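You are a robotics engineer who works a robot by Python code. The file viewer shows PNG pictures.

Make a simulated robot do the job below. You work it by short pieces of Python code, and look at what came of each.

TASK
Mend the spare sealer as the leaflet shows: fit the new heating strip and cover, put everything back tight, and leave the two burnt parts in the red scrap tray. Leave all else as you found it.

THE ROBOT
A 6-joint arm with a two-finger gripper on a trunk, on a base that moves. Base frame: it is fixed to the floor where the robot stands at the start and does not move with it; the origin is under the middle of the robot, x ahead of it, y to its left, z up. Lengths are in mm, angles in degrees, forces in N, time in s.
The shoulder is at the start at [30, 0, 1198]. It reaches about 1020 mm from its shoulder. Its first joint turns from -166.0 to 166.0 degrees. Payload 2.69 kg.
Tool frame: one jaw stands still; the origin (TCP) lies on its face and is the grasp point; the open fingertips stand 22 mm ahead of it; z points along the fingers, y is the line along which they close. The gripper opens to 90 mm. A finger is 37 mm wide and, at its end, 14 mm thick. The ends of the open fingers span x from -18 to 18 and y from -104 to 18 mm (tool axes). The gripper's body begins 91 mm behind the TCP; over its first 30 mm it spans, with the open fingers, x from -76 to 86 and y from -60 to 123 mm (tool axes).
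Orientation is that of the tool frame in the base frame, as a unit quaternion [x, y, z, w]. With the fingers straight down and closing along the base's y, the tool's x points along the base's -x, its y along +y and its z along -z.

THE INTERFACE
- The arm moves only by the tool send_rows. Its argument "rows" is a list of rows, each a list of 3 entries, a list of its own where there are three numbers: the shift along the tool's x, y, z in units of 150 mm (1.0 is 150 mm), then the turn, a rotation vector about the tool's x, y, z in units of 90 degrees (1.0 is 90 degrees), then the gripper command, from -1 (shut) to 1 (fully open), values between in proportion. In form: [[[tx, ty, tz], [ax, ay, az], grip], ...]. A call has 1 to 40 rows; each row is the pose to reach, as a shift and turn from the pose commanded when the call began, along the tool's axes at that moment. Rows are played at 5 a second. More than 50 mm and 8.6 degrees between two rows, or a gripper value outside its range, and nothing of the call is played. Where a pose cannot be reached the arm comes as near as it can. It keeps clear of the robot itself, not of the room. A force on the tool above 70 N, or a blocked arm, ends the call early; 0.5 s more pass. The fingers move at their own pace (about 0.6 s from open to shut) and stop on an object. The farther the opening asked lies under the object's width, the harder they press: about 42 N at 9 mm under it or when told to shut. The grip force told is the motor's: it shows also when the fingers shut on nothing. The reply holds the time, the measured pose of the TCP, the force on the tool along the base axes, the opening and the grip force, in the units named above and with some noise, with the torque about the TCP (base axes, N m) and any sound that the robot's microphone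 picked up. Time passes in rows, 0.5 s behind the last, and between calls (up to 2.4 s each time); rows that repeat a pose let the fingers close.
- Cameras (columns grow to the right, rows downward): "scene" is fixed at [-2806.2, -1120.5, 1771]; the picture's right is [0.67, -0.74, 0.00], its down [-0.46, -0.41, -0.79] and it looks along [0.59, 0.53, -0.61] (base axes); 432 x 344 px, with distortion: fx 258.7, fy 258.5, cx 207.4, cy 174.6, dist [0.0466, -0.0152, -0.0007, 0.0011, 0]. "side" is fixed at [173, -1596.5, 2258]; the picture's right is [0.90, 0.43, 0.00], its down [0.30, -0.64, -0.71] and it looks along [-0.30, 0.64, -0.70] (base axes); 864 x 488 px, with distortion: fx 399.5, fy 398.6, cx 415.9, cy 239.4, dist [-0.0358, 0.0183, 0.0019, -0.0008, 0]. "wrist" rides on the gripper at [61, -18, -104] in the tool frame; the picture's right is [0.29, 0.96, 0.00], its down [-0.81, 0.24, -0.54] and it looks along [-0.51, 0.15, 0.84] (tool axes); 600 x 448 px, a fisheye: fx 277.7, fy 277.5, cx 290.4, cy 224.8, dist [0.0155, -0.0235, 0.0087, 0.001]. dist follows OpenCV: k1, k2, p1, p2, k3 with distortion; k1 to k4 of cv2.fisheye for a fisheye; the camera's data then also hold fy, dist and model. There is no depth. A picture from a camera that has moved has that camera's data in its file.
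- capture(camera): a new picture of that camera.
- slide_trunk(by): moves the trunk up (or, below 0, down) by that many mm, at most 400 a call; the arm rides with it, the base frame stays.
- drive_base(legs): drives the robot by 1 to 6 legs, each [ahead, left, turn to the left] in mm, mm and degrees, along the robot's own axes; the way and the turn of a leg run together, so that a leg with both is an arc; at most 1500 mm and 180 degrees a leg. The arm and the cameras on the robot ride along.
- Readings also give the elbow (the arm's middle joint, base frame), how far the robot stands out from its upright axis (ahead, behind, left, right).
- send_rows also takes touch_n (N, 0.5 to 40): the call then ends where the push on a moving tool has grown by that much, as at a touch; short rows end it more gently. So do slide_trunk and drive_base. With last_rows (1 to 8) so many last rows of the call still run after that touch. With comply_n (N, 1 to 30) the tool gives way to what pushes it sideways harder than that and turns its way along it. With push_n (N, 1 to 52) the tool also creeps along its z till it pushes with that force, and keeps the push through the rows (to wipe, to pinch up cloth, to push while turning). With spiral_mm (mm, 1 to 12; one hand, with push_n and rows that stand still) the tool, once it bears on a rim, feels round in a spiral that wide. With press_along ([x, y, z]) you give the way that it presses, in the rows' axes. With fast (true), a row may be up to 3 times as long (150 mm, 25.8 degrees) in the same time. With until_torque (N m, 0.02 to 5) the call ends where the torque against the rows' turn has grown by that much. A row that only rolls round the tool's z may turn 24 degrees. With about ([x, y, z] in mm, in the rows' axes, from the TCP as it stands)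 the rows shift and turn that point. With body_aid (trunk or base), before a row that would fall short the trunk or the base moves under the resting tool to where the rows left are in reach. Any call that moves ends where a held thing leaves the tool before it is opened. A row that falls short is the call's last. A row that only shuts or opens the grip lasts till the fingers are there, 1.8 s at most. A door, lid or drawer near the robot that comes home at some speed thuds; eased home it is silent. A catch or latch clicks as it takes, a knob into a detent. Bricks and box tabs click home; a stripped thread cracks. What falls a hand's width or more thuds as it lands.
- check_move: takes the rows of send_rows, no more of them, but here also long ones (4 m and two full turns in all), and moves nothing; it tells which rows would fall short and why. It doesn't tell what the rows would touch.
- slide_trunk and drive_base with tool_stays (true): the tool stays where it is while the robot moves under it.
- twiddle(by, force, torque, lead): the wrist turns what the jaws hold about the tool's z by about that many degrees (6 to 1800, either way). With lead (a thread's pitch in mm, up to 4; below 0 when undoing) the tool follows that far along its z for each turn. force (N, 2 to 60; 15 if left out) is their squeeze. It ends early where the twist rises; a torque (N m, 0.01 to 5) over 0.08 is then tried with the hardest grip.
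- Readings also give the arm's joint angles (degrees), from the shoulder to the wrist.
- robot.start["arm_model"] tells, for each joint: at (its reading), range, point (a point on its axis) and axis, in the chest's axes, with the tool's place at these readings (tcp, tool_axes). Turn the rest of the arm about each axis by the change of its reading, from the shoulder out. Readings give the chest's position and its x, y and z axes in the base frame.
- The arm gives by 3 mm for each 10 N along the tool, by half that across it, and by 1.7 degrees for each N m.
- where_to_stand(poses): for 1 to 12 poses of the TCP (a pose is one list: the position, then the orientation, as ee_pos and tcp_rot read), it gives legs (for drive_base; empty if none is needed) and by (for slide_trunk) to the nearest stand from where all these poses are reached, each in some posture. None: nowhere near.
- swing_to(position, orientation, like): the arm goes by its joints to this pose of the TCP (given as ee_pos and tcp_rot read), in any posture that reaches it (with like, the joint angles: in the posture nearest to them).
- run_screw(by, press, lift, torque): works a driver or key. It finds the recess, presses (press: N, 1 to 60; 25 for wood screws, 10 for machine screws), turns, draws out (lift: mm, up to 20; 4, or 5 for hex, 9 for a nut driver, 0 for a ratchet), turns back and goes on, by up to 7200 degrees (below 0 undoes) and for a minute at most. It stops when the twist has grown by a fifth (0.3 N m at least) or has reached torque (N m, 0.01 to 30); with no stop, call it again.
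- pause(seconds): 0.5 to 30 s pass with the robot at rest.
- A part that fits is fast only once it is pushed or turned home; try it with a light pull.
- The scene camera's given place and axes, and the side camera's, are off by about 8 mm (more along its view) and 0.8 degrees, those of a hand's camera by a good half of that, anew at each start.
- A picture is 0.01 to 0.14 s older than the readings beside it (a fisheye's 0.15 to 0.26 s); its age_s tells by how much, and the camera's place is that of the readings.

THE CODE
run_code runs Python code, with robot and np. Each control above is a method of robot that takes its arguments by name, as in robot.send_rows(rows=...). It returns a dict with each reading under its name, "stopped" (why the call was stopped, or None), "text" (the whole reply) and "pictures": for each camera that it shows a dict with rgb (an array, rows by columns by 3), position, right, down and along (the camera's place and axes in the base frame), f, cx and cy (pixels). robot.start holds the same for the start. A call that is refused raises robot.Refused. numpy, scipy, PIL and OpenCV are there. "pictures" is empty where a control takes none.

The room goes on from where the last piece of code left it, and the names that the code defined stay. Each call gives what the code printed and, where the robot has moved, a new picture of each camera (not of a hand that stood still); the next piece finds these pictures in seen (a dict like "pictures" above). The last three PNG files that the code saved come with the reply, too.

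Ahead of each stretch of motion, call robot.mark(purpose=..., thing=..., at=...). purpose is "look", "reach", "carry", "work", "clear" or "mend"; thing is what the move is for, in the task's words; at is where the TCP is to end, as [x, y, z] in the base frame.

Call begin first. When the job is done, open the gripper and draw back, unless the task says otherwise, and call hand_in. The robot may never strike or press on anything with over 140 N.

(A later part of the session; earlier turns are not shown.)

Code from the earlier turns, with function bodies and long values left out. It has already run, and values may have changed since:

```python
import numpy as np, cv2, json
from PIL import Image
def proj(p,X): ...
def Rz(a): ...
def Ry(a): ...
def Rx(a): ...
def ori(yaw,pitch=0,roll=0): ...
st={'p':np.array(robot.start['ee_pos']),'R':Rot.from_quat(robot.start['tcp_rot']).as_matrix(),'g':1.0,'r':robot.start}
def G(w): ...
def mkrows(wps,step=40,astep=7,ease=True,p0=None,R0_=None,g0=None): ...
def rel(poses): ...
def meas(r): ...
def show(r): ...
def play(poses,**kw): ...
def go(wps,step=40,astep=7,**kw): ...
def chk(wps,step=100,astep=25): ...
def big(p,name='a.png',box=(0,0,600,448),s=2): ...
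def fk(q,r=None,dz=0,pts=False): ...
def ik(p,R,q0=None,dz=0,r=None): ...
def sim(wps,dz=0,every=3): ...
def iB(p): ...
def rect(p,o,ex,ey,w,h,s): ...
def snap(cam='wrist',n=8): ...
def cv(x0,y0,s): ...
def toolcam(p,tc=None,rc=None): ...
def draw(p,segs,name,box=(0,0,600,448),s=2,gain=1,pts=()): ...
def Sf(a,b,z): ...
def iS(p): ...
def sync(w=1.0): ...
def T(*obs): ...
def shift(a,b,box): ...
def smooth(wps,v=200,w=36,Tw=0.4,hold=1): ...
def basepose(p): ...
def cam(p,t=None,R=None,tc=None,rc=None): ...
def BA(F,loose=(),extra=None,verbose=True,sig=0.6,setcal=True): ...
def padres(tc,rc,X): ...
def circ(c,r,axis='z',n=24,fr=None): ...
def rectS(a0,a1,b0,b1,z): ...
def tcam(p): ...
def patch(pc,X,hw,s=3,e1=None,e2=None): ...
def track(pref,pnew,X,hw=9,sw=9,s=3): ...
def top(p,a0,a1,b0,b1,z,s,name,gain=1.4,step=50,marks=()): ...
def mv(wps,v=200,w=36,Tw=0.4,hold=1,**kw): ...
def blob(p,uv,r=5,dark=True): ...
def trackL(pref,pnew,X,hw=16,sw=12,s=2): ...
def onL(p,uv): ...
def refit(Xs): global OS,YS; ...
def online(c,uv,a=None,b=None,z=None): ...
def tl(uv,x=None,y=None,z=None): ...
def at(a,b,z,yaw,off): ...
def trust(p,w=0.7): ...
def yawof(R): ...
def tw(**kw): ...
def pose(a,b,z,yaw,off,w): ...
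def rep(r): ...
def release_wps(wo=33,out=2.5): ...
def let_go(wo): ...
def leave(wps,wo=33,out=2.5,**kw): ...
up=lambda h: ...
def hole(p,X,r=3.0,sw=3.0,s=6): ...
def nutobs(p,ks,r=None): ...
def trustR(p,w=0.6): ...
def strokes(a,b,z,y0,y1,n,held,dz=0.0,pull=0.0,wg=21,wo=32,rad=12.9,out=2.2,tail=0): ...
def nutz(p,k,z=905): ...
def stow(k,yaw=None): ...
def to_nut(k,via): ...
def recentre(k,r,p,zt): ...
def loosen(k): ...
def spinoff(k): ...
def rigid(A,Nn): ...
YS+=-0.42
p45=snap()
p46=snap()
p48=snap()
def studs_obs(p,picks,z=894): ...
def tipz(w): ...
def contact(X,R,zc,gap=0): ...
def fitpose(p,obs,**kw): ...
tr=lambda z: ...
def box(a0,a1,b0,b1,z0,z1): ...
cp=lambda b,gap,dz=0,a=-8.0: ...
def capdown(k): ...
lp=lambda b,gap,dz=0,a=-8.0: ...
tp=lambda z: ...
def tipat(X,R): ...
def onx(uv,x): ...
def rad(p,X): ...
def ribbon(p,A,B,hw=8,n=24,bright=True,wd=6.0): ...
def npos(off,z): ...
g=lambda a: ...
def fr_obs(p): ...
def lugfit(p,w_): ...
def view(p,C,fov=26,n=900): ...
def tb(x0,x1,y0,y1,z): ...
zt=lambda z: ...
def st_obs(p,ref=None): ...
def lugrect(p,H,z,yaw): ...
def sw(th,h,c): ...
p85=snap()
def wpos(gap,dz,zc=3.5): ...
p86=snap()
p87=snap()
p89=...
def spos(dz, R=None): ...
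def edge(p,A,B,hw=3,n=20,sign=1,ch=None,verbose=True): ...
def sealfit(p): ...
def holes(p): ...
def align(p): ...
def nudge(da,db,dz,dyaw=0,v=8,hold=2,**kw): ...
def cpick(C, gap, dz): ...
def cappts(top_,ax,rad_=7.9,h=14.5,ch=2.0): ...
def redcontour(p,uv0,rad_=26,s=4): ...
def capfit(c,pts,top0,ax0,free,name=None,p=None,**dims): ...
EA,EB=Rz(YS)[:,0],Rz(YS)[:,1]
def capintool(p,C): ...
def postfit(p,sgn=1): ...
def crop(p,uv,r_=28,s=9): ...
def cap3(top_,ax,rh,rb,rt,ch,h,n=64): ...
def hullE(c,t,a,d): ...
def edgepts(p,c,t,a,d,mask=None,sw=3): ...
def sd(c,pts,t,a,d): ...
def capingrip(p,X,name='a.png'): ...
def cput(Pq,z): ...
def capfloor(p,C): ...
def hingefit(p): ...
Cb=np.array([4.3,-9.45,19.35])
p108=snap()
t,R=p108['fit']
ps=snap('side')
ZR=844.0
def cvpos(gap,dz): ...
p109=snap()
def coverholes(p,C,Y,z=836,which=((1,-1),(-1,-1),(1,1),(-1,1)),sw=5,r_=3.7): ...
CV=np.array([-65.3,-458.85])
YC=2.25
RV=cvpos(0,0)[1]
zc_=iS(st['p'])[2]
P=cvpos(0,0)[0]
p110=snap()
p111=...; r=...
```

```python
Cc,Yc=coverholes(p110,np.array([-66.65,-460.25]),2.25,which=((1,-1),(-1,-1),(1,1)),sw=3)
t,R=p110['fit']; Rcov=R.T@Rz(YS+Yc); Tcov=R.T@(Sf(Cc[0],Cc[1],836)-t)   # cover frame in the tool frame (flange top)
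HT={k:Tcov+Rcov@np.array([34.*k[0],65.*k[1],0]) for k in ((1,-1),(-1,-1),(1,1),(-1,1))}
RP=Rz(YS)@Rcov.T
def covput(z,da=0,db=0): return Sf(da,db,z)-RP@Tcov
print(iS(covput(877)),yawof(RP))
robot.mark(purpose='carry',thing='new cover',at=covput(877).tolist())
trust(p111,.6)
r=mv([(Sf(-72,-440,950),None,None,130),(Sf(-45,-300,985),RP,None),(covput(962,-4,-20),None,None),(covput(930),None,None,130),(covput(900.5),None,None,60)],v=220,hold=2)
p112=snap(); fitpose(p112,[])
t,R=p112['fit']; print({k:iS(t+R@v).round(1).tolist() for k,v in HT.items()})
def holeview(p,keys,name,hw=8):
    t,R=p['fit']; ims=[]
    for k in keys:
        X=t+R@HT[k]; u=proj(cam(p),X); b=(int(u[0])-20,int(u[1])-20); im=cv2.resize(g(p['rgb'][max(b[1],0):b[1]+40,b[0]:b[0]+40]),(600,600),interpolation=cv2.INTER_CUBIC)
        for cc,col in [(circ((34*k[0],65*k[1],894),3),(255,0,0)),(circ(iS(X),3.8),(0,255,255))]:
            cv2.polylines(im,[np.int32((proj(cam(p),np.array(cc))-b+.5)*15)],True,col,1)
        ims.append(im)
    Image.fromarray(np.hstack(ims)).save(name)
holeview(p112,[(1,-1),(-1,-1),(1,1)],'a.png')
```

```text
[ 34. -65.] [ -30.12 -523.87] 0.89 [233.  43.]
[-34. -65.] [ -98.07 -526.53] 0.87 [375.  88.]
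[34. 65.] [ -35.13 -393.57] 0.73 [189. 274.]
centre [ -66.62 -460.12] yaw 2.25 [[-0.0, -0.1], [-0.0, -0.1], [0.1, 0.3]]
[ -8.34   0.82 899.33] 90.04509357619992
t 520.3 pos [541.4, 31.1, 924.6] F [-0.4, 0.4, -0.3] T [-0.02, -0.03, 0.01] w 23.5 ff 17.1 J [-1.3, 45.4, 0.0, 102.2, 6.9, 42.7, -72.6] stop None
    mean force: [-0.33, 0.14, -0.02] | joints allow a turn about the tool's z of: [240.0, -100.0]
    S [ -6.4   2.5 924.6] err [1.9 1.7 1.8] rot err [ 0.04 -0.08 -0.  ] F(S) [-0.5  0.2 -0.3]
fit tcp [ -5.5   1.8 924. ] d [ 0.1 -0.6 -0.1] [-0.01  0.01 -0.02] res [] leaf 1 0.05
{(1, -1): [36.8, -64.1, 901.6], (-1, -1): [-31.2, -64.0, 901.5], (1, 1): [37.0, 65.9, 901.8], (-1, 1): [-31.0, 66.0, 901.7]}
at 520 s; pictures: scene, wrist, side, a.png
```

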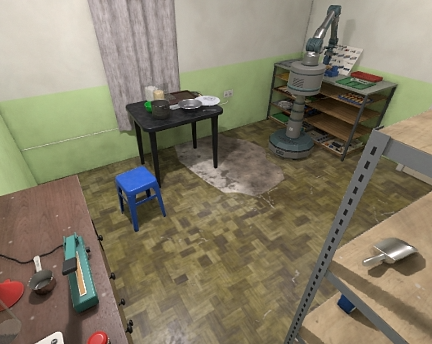

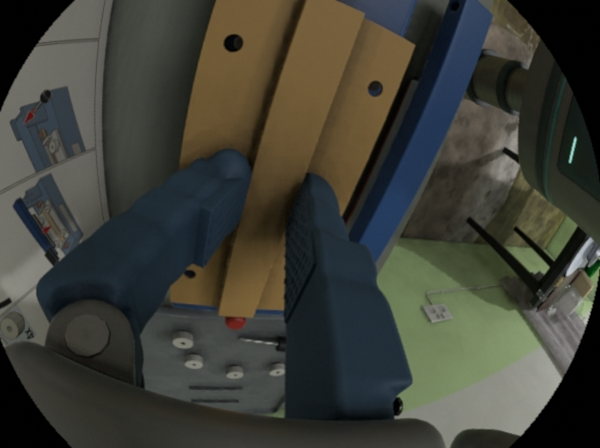

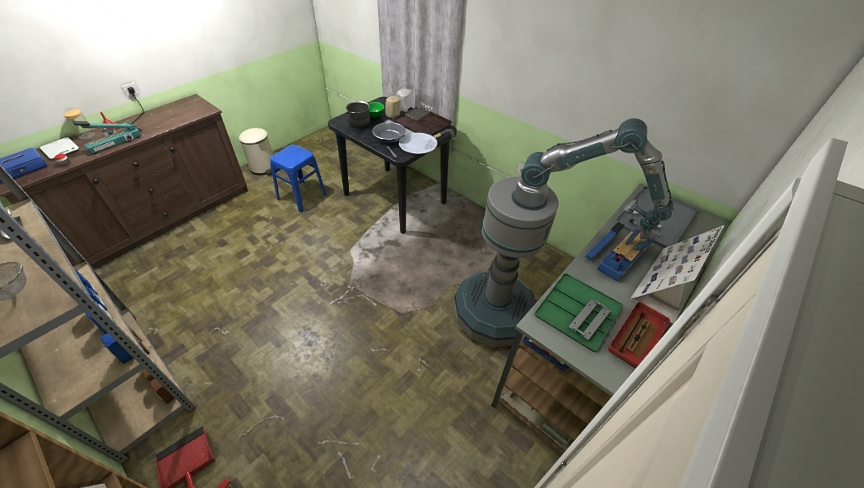

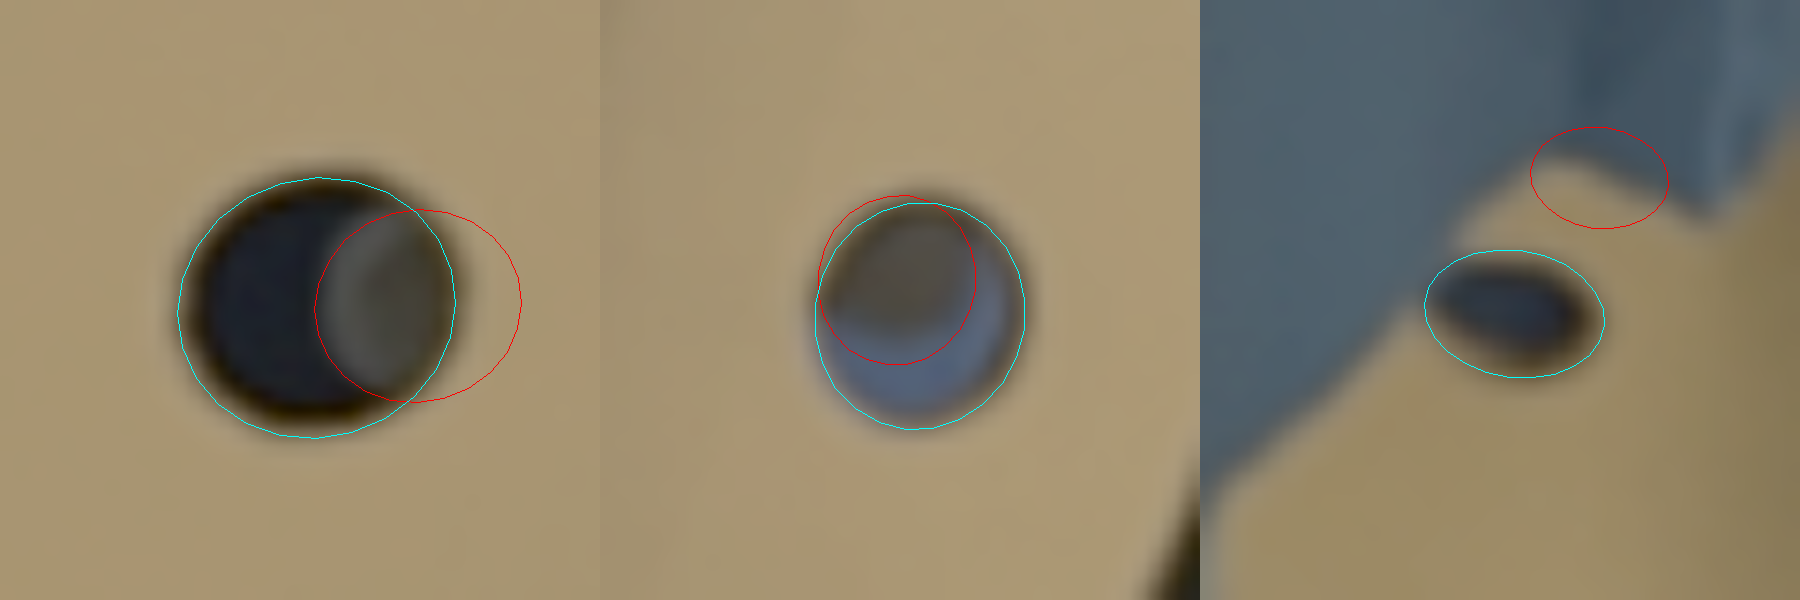

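```python
r=nudge(-2.9,-1.4,-3.8,-0.05,v=10)
p113=snap(); fitpose(p113,[])
t,R=p113['fit']; print({k:iS(t+R@v).round(1).tolist() for k,v in HT.items()})
holeview(p113,[(1,-1),(-1,-1),(1,1)],'a.png')
```

```text
t 521.6 pos [537.1, 30.5, 920.7] F [0.2, 0.0, -0.4] T [0.01, -0.01, -0.03] w 23.5 ff 17.5 J [-1.3, 45.4, 0.0, 103.0, 7.0, 42.0, -72.8] stop None
    mean force: [0.22, -0.03, 0.14] | joints allow a turn about the tool's z of: [240.0, -100.0]
    S [-10.2   0.3 920.7] err [1.  0.9 1.7] rot err [ 0.14 -0.15  0.04] F(S) [ 0.2  0.1 -0.4]
fit tcp [ -8.9  -0.5 921.2] d [ 1.3 -1.2  0.6] [-0.03 -0.03 -0.03] res [] leaf 1 0.18
{(1, -1): [33.3, -66.4, 898.9], (-1, -1): [-34.7, -66.2, 898.7], (1, 1): [33.6, 63.6, 899.1], (-1, 1): [-34.4, 63.8, 899.0]}
at 522 s; pictures: scene, wrist, side, a.png
```

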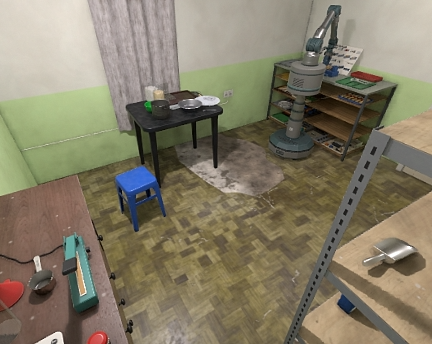

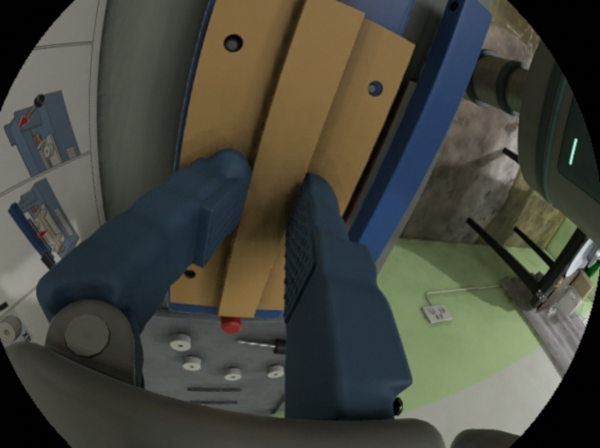

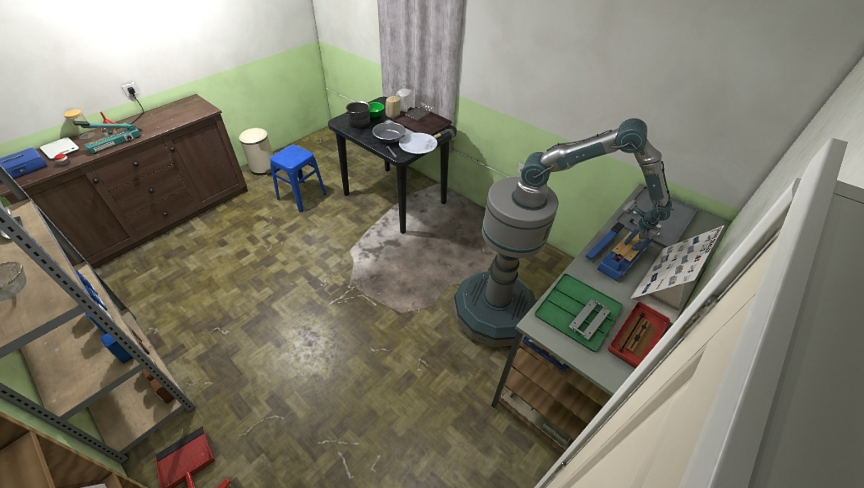

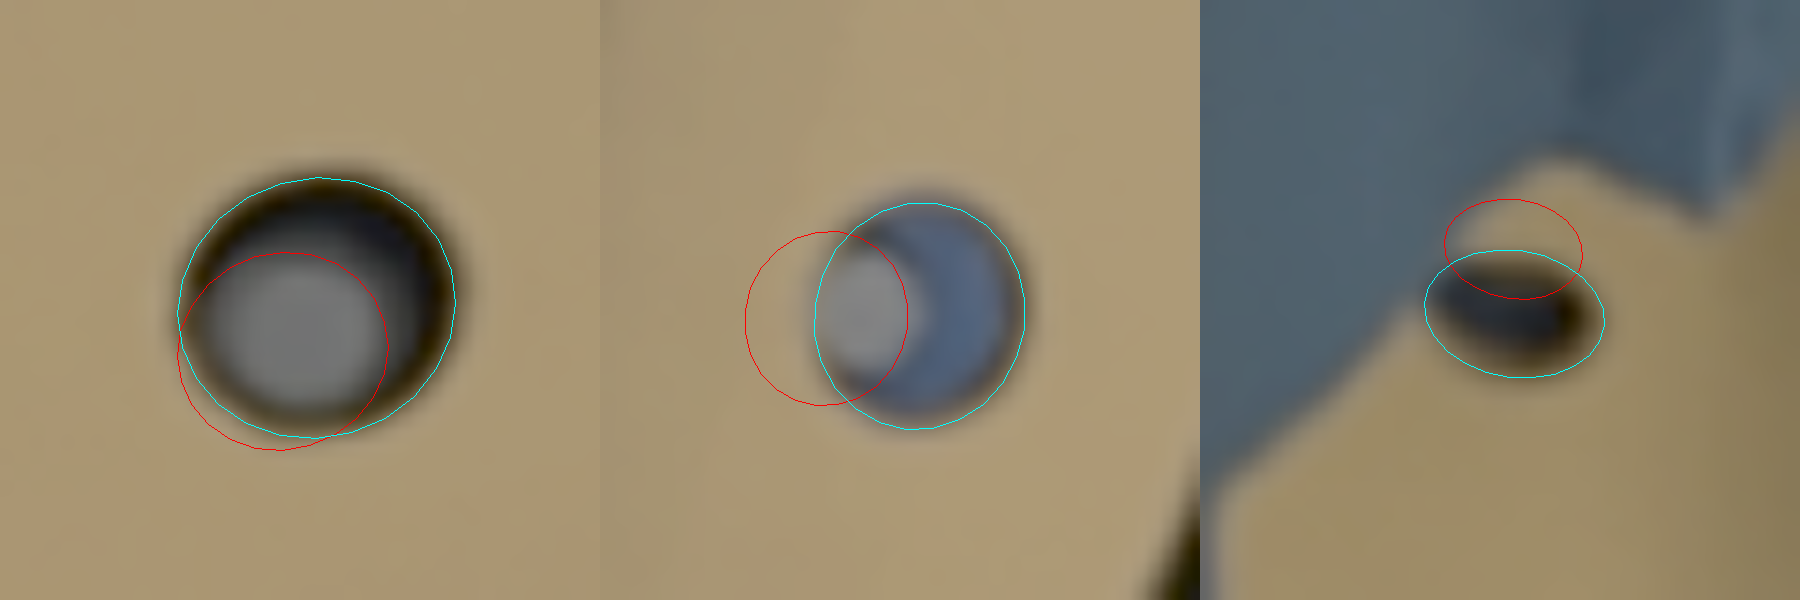

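```python
p0=st['p'].copy(); d=np.array([0.15,0.8,0]); R1=Rz(0.08)@st['R']
robot.mark(purpose='carry',thing='new cover',at=(p0+[0,0,-21.5]).tolist())
r=mv([(p0+Rz(YS)@(d+[0,0,-1.0]),R1,None,5),(p0+Rz(YS)@(d+[0,0,-7]),None,None,7),(p0+Rz(YS)@(d+[0,0,-17]),None,None,20),(p0+Rz(YS)@(d+[0,0,-24]),None,None,10)],touch_n=2.2,hold=2,Tw=0.2)
p114=snap(); fitpose(p114,[])
t,R=p114['fit']; print({k:iS(t+R@v).round(1).tolist() for k,v in HT.items()})
holeview(p114,[(1,-1),(-1,-1),(1,1)],'a.png')
```

```text
t 524.6 pos [537.0, 31.8, 899.9] F [0.4, 0.7, 0.3] T [-0.05, 0.02, 0.04] w 23.5 ff 17.0 J [-1.4, 47.7, 0.0, 102.6, 7.2, 40.2, -73.0] stop stopped in row 13: the force on the tool changed by as much as was asked; the commanded pose now lies on the row's line, as far along as the tool got
    joints allow a turn about the tool's z of: [240.0, -100.0] | stopped in row 13: the force on the tool changed by as much as was asked; the commanded pose now lies on the row's line, as far along as the tool got
    S [-10.8   1.5 899.9] err [0.3 1.3 4.9] rot err [-0.05 -0.02 -0.02] F(S) [0.1 0.8 0.3]
{(1, -1): [32.4, -65.0, 877.9], (-1, -1): [-35.6, -64.9, 877.9], (1, 1): [32.6, 65.0, 878.0], (-1, 1): [-35.4, 65.1, 877.9]}
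at 525 s; pictures: scene, wrist, side, a.png
```

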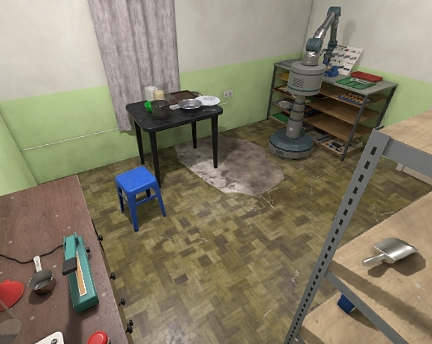

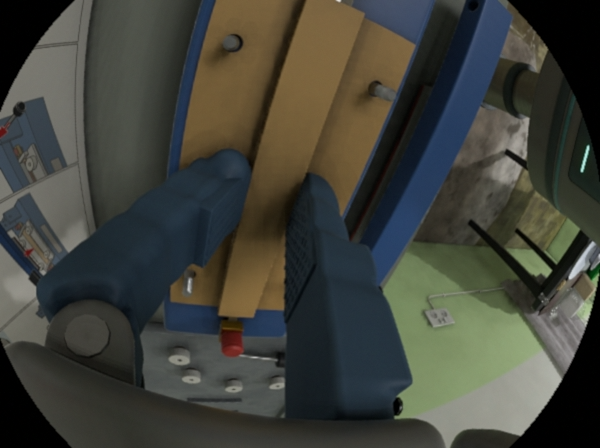

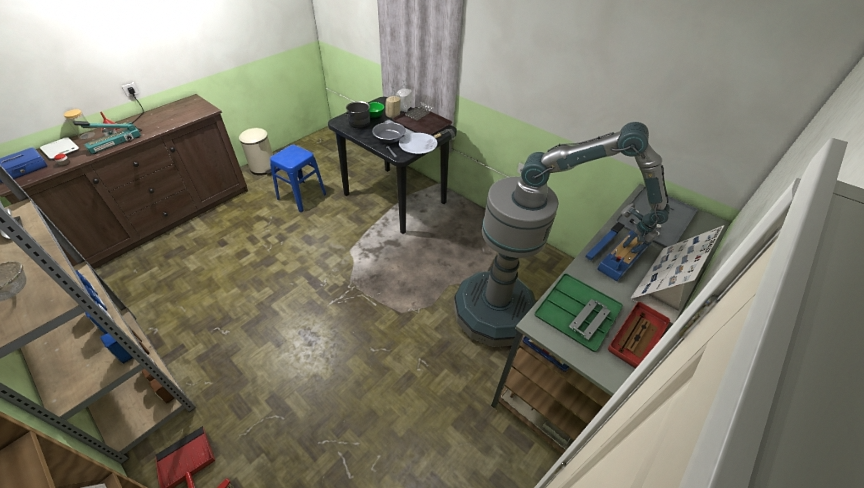

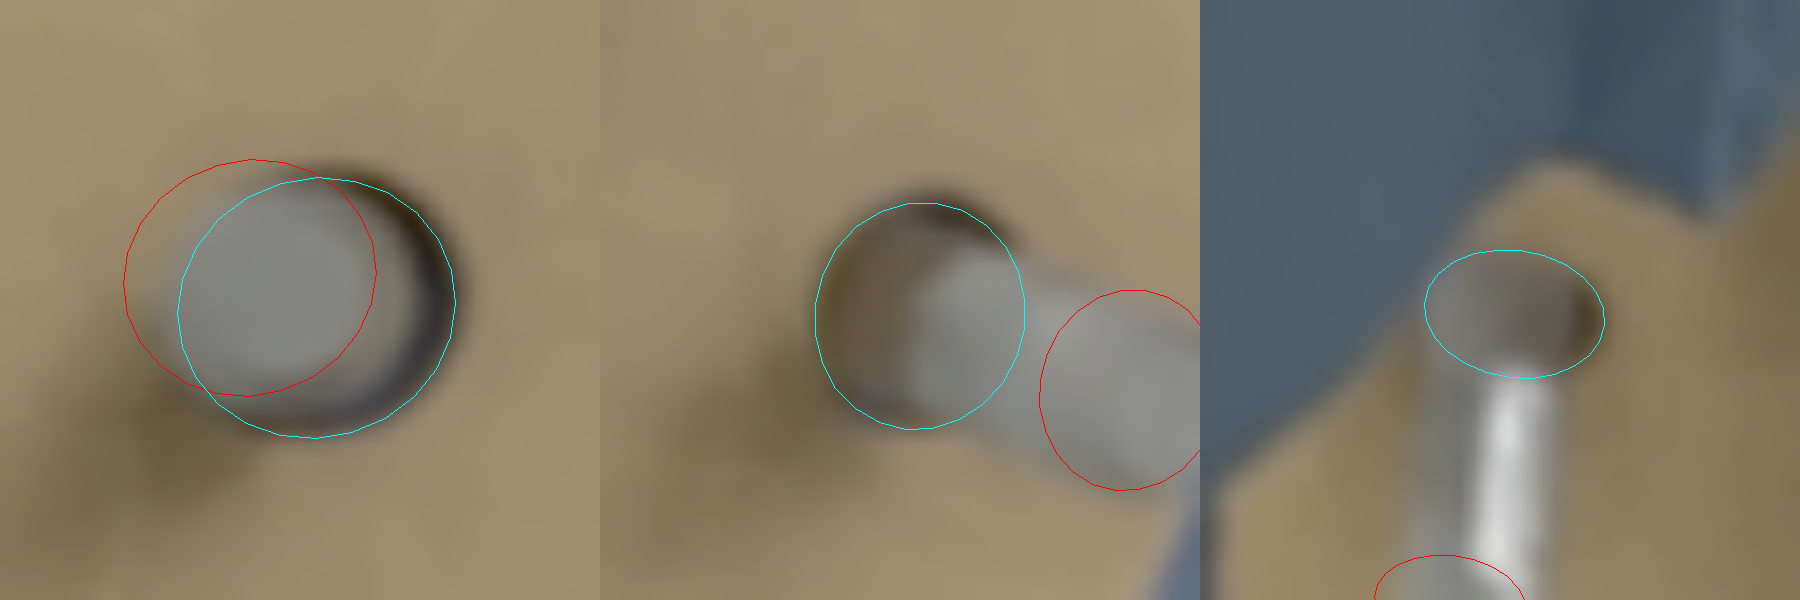

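```python
FC=np.array([69.1,-464.7]); YF=1.9
def frpos(gap,dz):
    q=FC+Rz(YF)[:2,:2]@np.array([28.5,98.8+gap]); return Sf(q[0],q[1],854.4+dz)
p_,R_=st['p'].copy(),st['R'].copy()
robot.mark(purpose='clear',thing='new cover',at=up(60).tolist())
play([(p_+[0,0,0.2],R_,G(24.5)),(p_+[0,0,2]+R_[:,1]*1,R_,G(28))])
robot.mark(purpose='reach',thing='frame',at=frpos(2,0).tolist())
r=mv([(up(30)+R_[:,1]*1,None,None,90),(Sf(0,-40,968),ori(YS+75,0,8),G(20)),(Sf(55,-250,968),ori(YS+25,0,2),G(16)),(frpos(3,50),ori(YS+YF),None),(frpos(3,24),None,None,80)],v=220,w=42,hold=2)
p115=snap(); fitpose(p115,[])
res=coverholes(p115,FC,YF,z=840.7,r_=4)
top(p115,0,140,-580,-330,840.7,4.5,'a.png',step=20,gain=1.2)
```

```text
t 525.6 pos [536.7, 30.6, 902.8] F [0.8, 0.3, 0.2] T [0.01, 0.03, 0.02] w 28.4 ff 0.1 J [-1.4, 47.5, 0.0, 102.6, 7.1, 40.5, -72.9] stop None
    joints allow a turn about the tool's z of: [240.0, -100.0]
t 529.4 pos [501.6, -344.5, 879.0] F [-0.1, 0.3, 0.1] T [0.0, -0.02, -0.01] w 16.2 ff 0.0 J [36.2, 52.4, 0.0, 95.1, 0.0, 32.2, -16.5] stop None
    mean force: [0.17, 0.29, -0.04] | joints allow a turn about the tool's z of: [190.0, -150.0]
    S [  94.6 -361.5  879. ] err [0.4 0.5 0.6] rot err [ 0.02 -0.11 -0.04] F(S) [-0.2  0.2  0.1]
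fit tcp [  94.3 -362.3  877.9] d [-0.4 -0.5 -0.8] [ 0.03  0.01 -0.  ] res [] leaf 7 0.14
[ 34. -65.] [ 104.74 -528.24] 0.66 [ 53. 136.]
[-34. -65.] [  37.67 -530.39] 0.71 [58. 36.]
[34. 65.] [ 104.43 -395.51] 0.21 [231. 183.]
[-34.  65.] [  33.36 -402.16] 0.87 [255.  57.]
centre [  69.2 -464.9] yaw 1.9 [[-0.6, 0.5], [0.3, 0.6], [0.3, -1.1]]
at 529 s; pictures: scene, wrist, side, a.png
```

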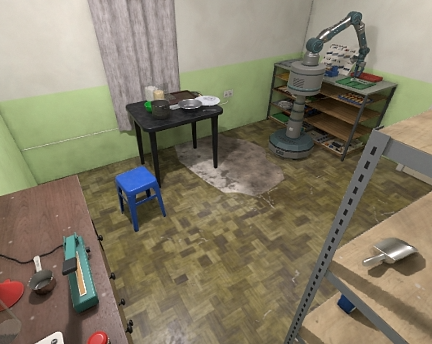

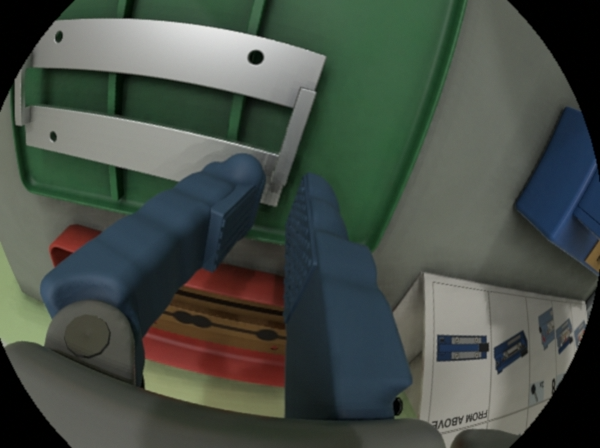

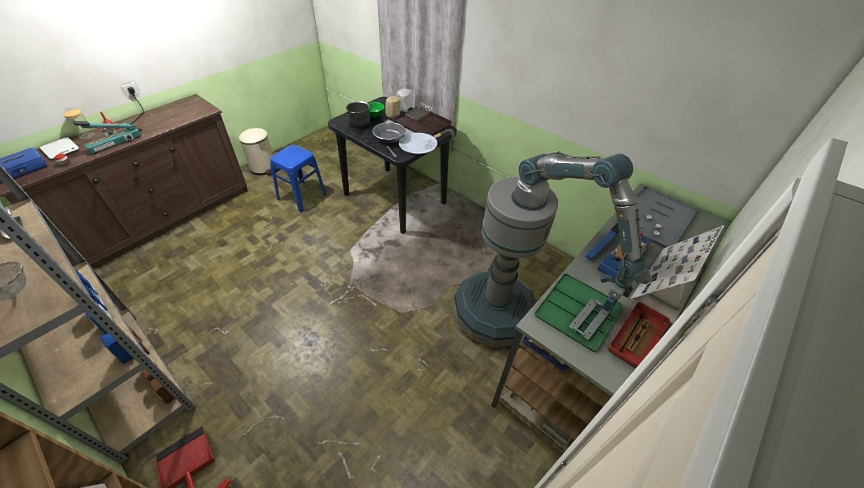

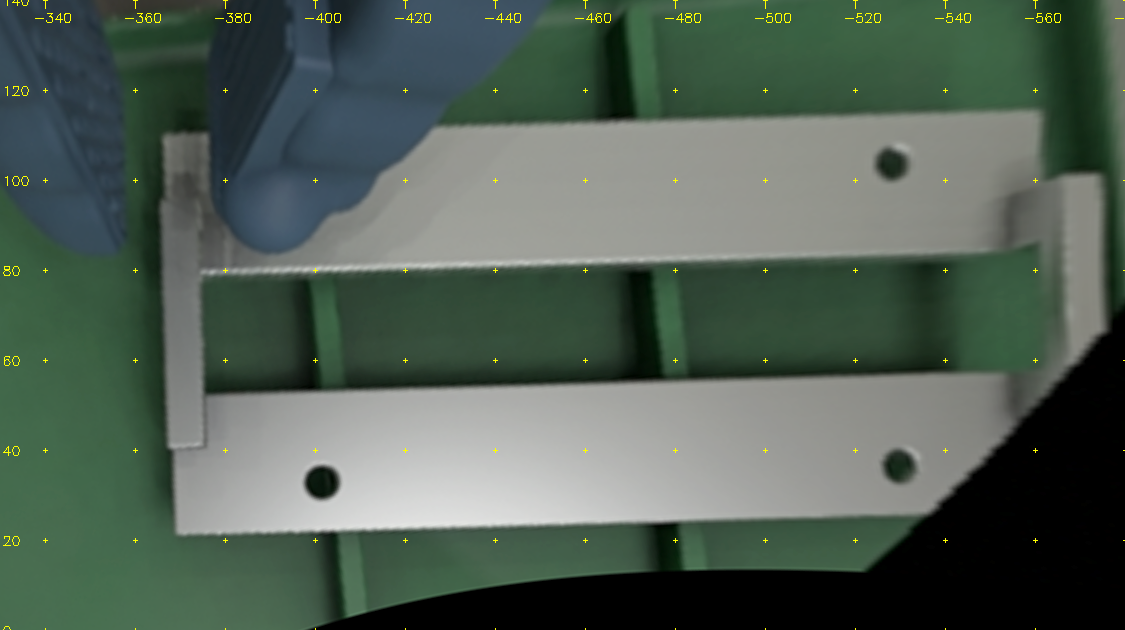

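```python
for z in (839.5,838.5): coverholes(p115,FC,YF,z=z,r_=4,which=((1,-1),(-1,-1),(-1,1)))
print('home',iS(p45['fit'][0]).round(1),'set',iS(p48['fit'][0]).round(1), p45['rgb'].shape)
trust(p115,.9);trustR(p115,.8); YF=1.8; NL=np.array([33.4,-402.2])
def frpos(gap,dz):
    q=NL+Rz(YF)[:2,:2]@np.array([62.3,33.8+gap]); return Sf(q[0],q[1],852.9+dz)
RF=ori(YS+YF)
robot.mark(purpose='reach',thing='frame',at=frpos(0,0).tolist())
r=mv([(frpos(2.5,8),RF,G(13),35),(frpos(1.8,0),None,None,15)],touch_n=2.5,hold=2,Tw=0.2)
p116=snap(); fitpose(p116,[])
im=np.hstack([g(p48['rgb'][20:280,150:400]),g(p116['rgb'][20:280,150:400])]); Image.fromarray(im).resize((1500,780),Image.BICUBIC).save('a.png')
```

```text
[ 34. -65.] [ 105.34 -529.44] 0.66 [ 53. 136.]
[-34. -65.] [  37.67 -531.69] 0.72 [58. 36.]
[-34.  65.] [  33.36 -402.26] 0.88 [255.  57.]
centre [  69.4  -465.77] yaw 1.9 [[-0.2, 0.2], [0.1, 0.2], [0.1, -0.3]]
[ 34. -65.] [ 105.84 -530.44] 0.67 [ 53. 136.]
[-34. -65.] [  37.67 -532.69] 0.72 [58. 36.]
[-34.  65.] [  33.36 -402.46] 0.88 [255.  57.]
centre [  69.57 -466.5 ] yaw 1.9 [[0.1, -0.1], [-0.1, -0.1], [-0.1, 0.2]]
home [ 27.4  98.  897.7] set [ 107.  -368.8  853. ] (448, 600, 3)
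t 531.4 pos [500.9, -346.6, 852.9] F [-0.2, 0.6, 1.2] T [0.03, 0.02, 0.0] w 12.4 ff 0.1 J [36.4, 55.5, 0.0, 93.6, 0.0, 30.9, -16.7] stop None
    mean force: [-0.07, 0.16, 1.43] | joints allow a turn about the tool's z of: [190.0, -150.0]
    S [  94.7 -363.7  852.9] err [0.2 1.  0. ] rot err [ 0.09  0.14 -0.05] F(S) [-0.4  0.5  1.2]
fit tcp [  95.4 -364.3  852.5] d [-0.1 -0.3 -0.1] [ 0.03 -0.01  0.01] res [] leaf 5 0.15
at 531 s; pictures: scene, wrist, side, a.png
```

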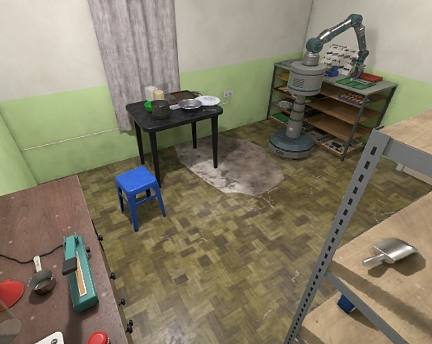

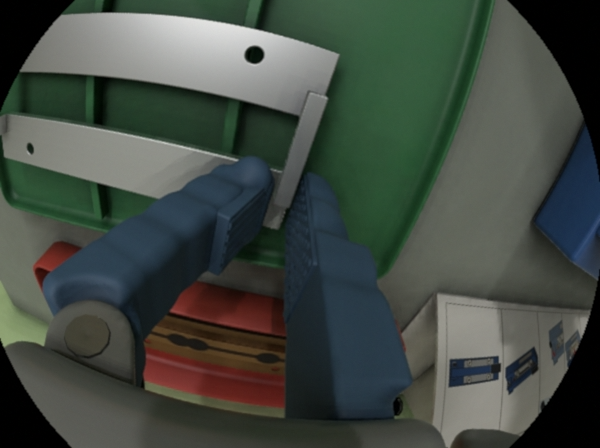

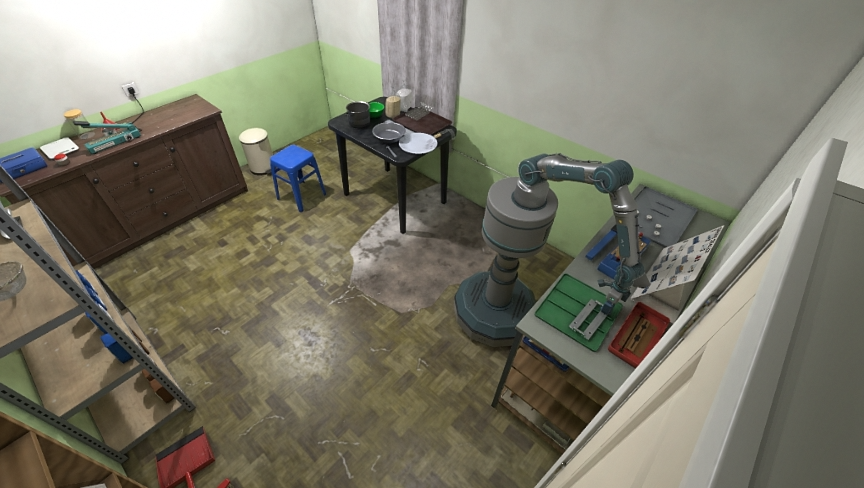

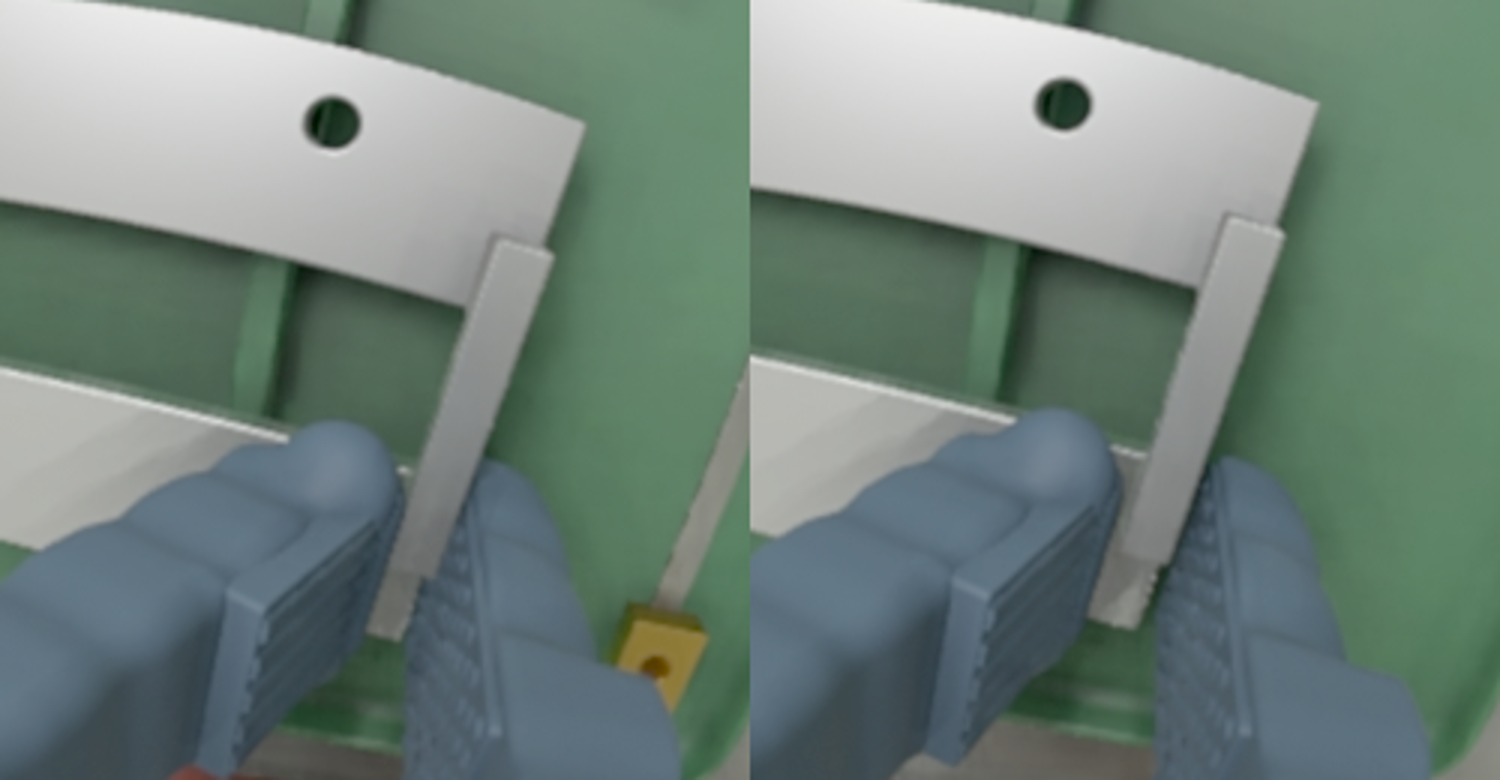

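```python
P=st['p']+RF@np.array([1.6,-2.1,0.0])
r=play([(P+[0,0,0.4],RF,G(12.5)),(P,RF,G(9)),(P,RF,G(0)),(P,RF,G(0)),(P,RF,G(0))])
p117=snap(); fitpose(p117,[])
if 5<r['grip_width']<9 and r['finger_force']>30:
    robot.mark(purpose='carry',thing='frame',at=up(25).tolist())
    r=mv([(up(25),None,None,40)],hold=2,Tw=0.3)
    p118=snap(); fitpose(p118,[])
    im=np.vstack([g(p['rgb'][0:250,0:400]) for p in (p117,p118)]); Image.fromarray(im).resize((1000,1250),Image.BICUBIC).save('a.png')
```

```text
t 533.1 pos [498.5, -349.2, 853.7] F [1.1, 0.7, 0.8] T [0.15, -0.12, -0.05] w 7.7 ff 42.0 J [36.7, 55.3, 0.0, 94.2, 0.5, 30.2, -17.4] stop None
    mean force: [0.09, -0.08, -0.08] | joints allow a turn about the tool's z of: [190.0, -150.0]
fit tcp [  93.9 -366.7  852.5] d [-0.3 -0.1 -0.9] [-0.01  0.02 -0.  ] res [] leaf 5 0.11
t 534.5 pos [499.4, -348.7, 878.4] F [0.4, -0.2, -2.0] T [0.16, -0.13, 0.02] w 7.7 ff 42.0 J [36.7, 52.6, 0.0, 94.8, 0.3, 32.4, -17.3] stop None
    mean force: [0.19, -0.27, -1.9] | joints allow a turn about the tool's z of: [190.0, -150.0]
    S [  94.1 -366.2  878.4] err [1.1 0.6 0.5] rot err [ 0.25 -0.07  0.06] F(S) [ 0.4 -0.  -2. ]
fit tcp [  94.2 -366.6  877.1] d [-0.6 -0.5 -1.3] [0.02 0.03 0.  ] res [] leaf 7 0.16
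at 535 s; pictures: scene, wrist, side, a.png
```

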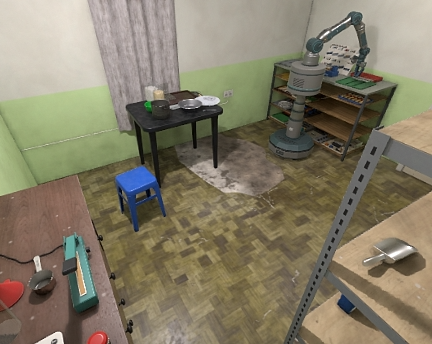

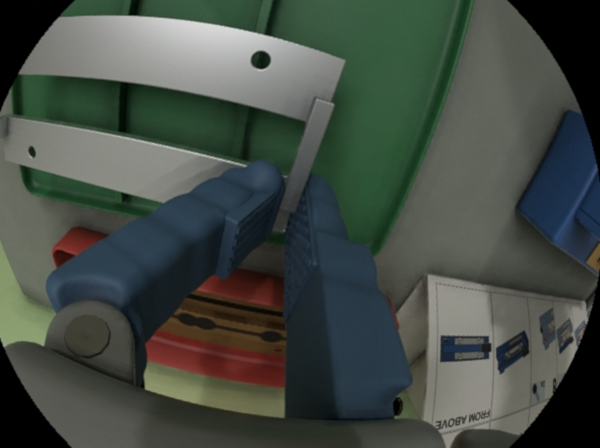

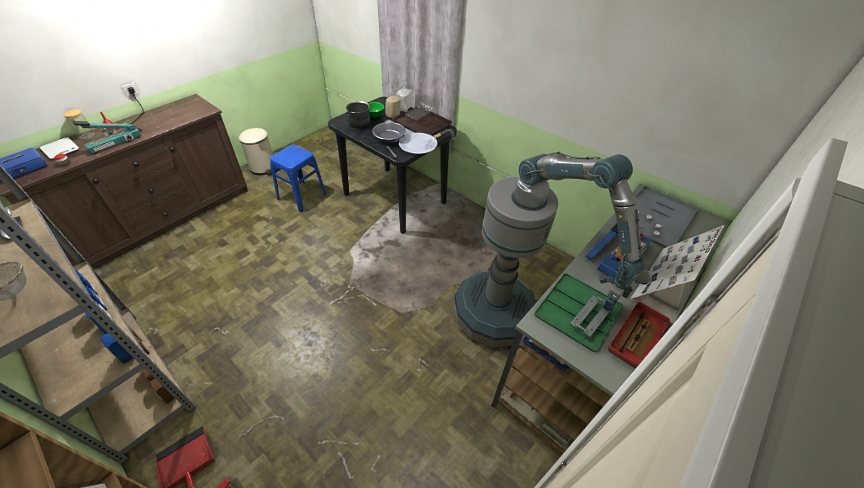

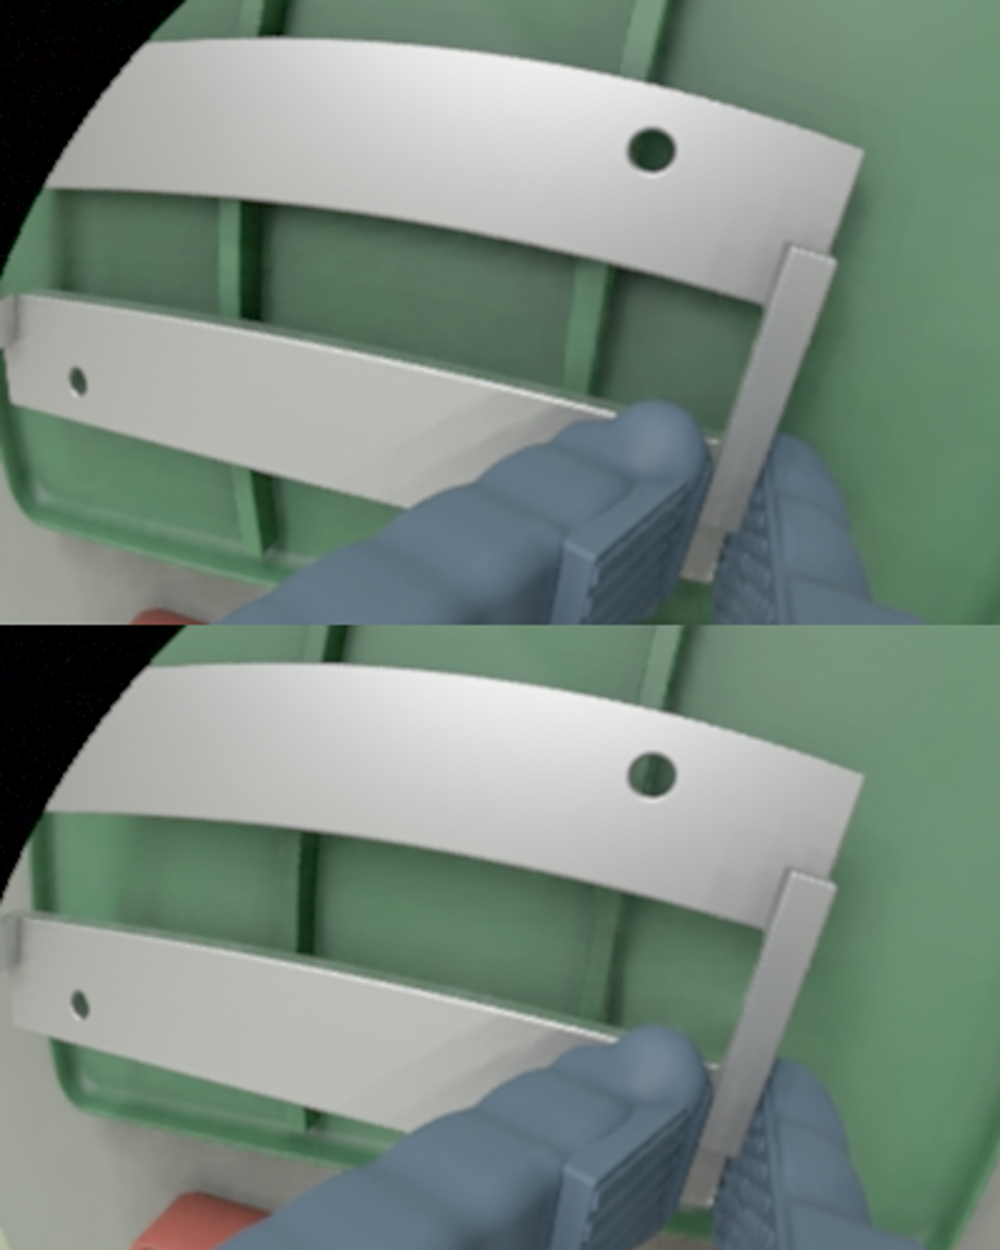

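```python
def plane_pose(p,z0):
    """frame lying level at height z0 in picture p: centre and yaw from the NL hole and the long edges"""
    uv,off,sc=hole(p,Sf(*NL,z0),r=4,sw=4); nl=NL+off
    Rr=Rz(YF)[:2,:2]; L=lambda a,b:(*(nl+Rr@np.array([a+34,b-65])),z0)
    es=[edge(p,L(-44.5,-10),L(-44.5,92),sign=-1,ch=(1,-1,1),hw=2.5),edge(p,L(-13.5,-45),L(-13.5,85),sign=1,ch=(1,-1,1),hw=2.5),edge(p,L(44.5,-85),L(44.5,20),sign=1,ch=(1,-1,1),hw=2.5)]
    return nl,es
nl,es=plane_pose(p117,838.7); print(nl, coverholes(p117,FC+[0,-1.5],YF,z=838.7,r_=4,which=((1,-1),(-1,1))))
nl,es=plane_pose(p116,838.7); print(nl, coverholes(p116,FC+[0,-1.5],YF,z=838.7,r_=4,which=((1,-1),(-1,1))))
im=np.vstack([g(p['rgb'][0:250,0:400]) for p in (p45,p46)]); Image.fromarray(im).resize((1000,1250),Image.BICUBIC).save('a.png')
```

```text
edge [  24.9 -476.8  838.7] [  21.53 -374.86  838.7 ] dir 91.9 res 0.03 20
edge [  58.01 -510.78  838.7 ] [  53.2  -380.86  838.7 ] dir 92.12 res 0.03 20
edge [ 118.58 -548.89  838.7 ] [ 114.88 -443.96  838.7 ] dir 92.02 res 0.04 19
[ 34. -65.] [ 106.72 -531.2 ] 0.69 [ 31. 152.]
[-34.  65.] [  33.38 -401.5 ] 0.9 [260.  60.]
centre [  70.05 -466.35] yaw 1.88 [[0.6, -1.0], [-0.6, 1.0]]
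[  33.3 -401.5] (array([  70.05, -466.35]), np.float64(1.8766508670341617))
edge [  25.02 -477.5   838.7 ] [  21.54 -375.56  838.7 ] dir 91.95 res 0.04 19
edge [  57.8  -511.48  838.7 ] [  53.13 -381.57  838.7 ] dir 92.06 res 0.02 19
edge [ 117.67 -549.62  838.7 ] [ 114.23 -444.68  838.7 ] dir 91.88 res 0.04 20
[ 34. -65.] [ 105.72 -529.8 ] 0.67 [ 30. 148.]
[-34.  65.] [  33.38 -402.2 ] 0.91 [254.  54.]
centre [  69.55 -466.  ] yaw 1.94 [[-0.0, 0.0], [0.0, -0.0]]
[  33.3 -402.2] (array([  69.55, -466.  ]), np.float64(1.94044309774949))
at 535 s; pictures: a.png
```

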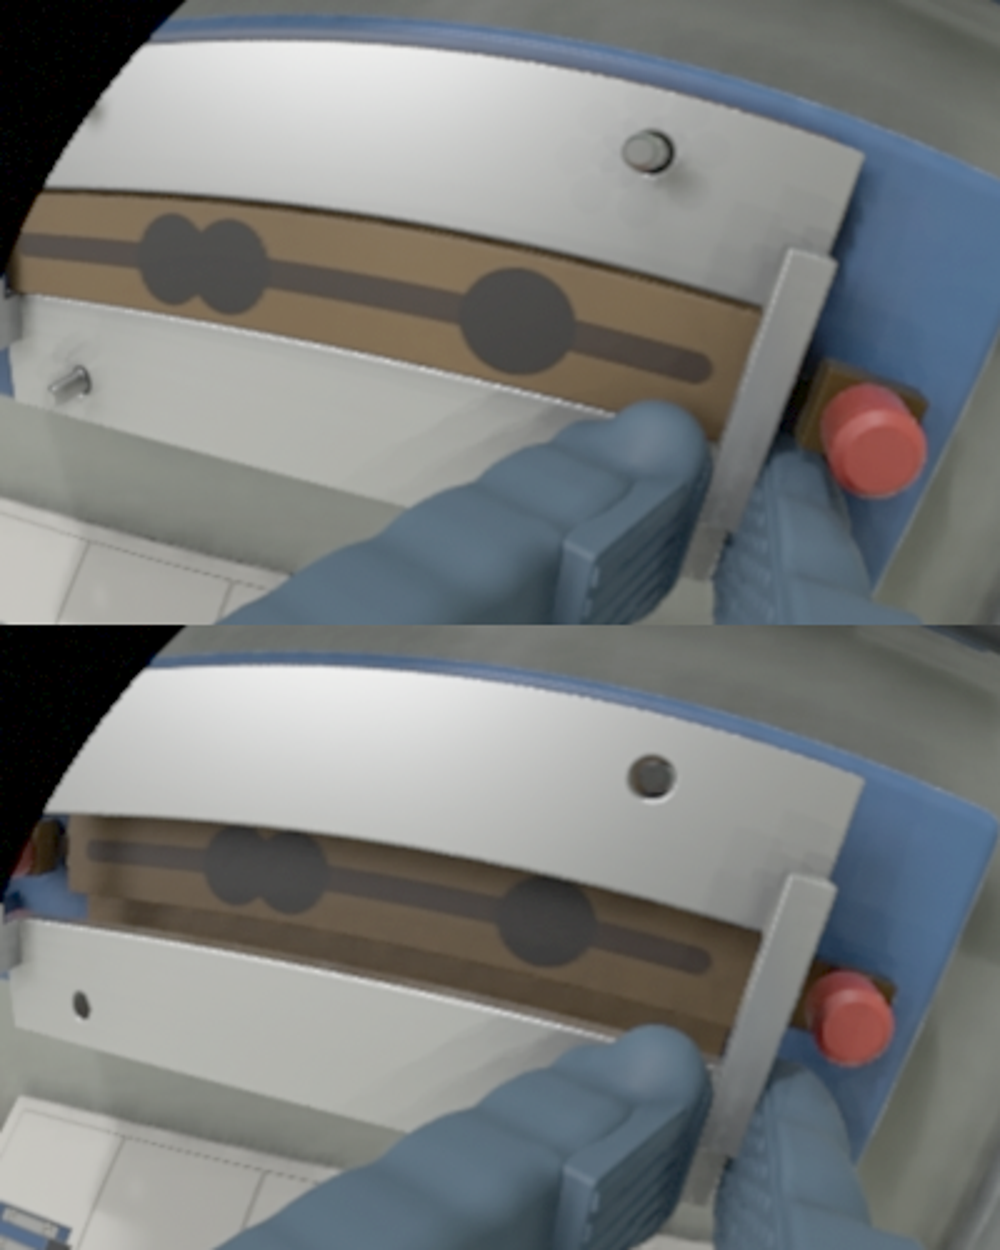

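```python
t,R=p117['fit']; Rfr=R.T@Rz(YS+1.95); NLt=R.T@(Sf(33.35,-401.5,838.8)-t)
HT={k:NLt+Rfr@np.array([34.*k[0]+34,65.*k[1]-65,0]) for k in ((1,-1),(-1,-1),(1,1),(-1,1))}
RP=Rz(YS)@Rfr.T; print(yawof(RP),NLt.round(1))
def frput(z,da=0,db=0): return Sf(-34+da,65+db,z)-RP@NLt
print(iS(frput(883.5)))
robot.mark(purpose='carry',thing='frame',at=frput(883.5).tolist())
trust(p118,.7)
r=mv([(Sf(90,-350,950),None,None,110),(Sf(75,-230,975),RP,None),(frput(958,6,-12),None,None),(frput(930,2.5,0),None,None,110),(frput(905.5,0.8,0),None,None,45)],v=200,hold=2)
p119=snap(); fitpose(p119,[])
def fralign(p):
    t,R=p['fit']; print({k:iS(t+R@v).round(1).tolist() for k,v in HT.items()})
    L=lambda a,b:iS(t+R@(NLt+Rfr@np.array([a+34,b-65,0])))
    sl=lambda e:(e[1][0]-e[0][0])/(e[1][1]-e[0][1]); at0=lambda e,b:e[0][0]+sl(e)*(b-e[0][1])
    f=[edge(p,L(-44.5,-10),L(-44.5,92),sign=-1,ch=(1,0,0),hw=2,verbose=False),edge(p,L(-13.5,-45),L(-13.5,85),sign=1,ch=(0,0,1),hw=2,verbose=False)]
    bdy=edge(p,(-51,5,875),(-51,125,875),sign=-1,ch=(-1,0,1),hw=2.5,verbose=False)
    print('frame slopes',np.degrees([sl(e) for e in f]).round(2),'body slope',np.degrees(sl(bdy)).round(2),'body edge at 65',at0(bdy,65).round(2),'frame edge',at0(f[0],65).round(2))
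fralign(p119); holeview(p119,[(-1,1),(1,-1)],'a.png')
Image.fromarray(g(p119['rgb'][0:250,0:400])).resize((1200,750),Image.BICUBIC).save('b.png')
```

```text
-0.08919398263503808 [ 61.6 -32.9  13.5]
[ 27.67  97.72 897.22]
t 540.0 pos [607.7, 106.1, 921.8] F [-0.5, 0.1, -1.7] T [0.17, -0.13, 0.03] w 7.7 ff 42.6 J [-10.4, 48.1, 0.0, 95.4, 0.2, 35.9, 31.7] stop None
    mean force: [0.11, -0.06, -2.03] | joints allow a turn about the tool's z of: [140.0, -200.0]
    S [ 27.7  96.6 921.8] err [-0.8 -1.1  2.6] rot err [ 0.02 -0.09  0.2 ] F(S) [-0.5 -0.1 -1.7]
fit tcp [ 28.2  96.8 921. ] d [-0.3  0.5 -0.6] [0.05 0.01 0.01] res [] leaf 3 0.05
{(1, -1): [35.1, -65.9, 907.1], (-1, -1): [-32.9, -66.1, 907.0], (1, 1): [34.6, 64.1, 907.3], (-1, 1): [-33.4, 63.9, 907.1]}
frame slopes [-0.17 -0.15] body slope -0.01 body edge at 65 -51.92 frame edge -44.28
at 540 s; pictures: scene, wrist, side, a.png, b.png
```

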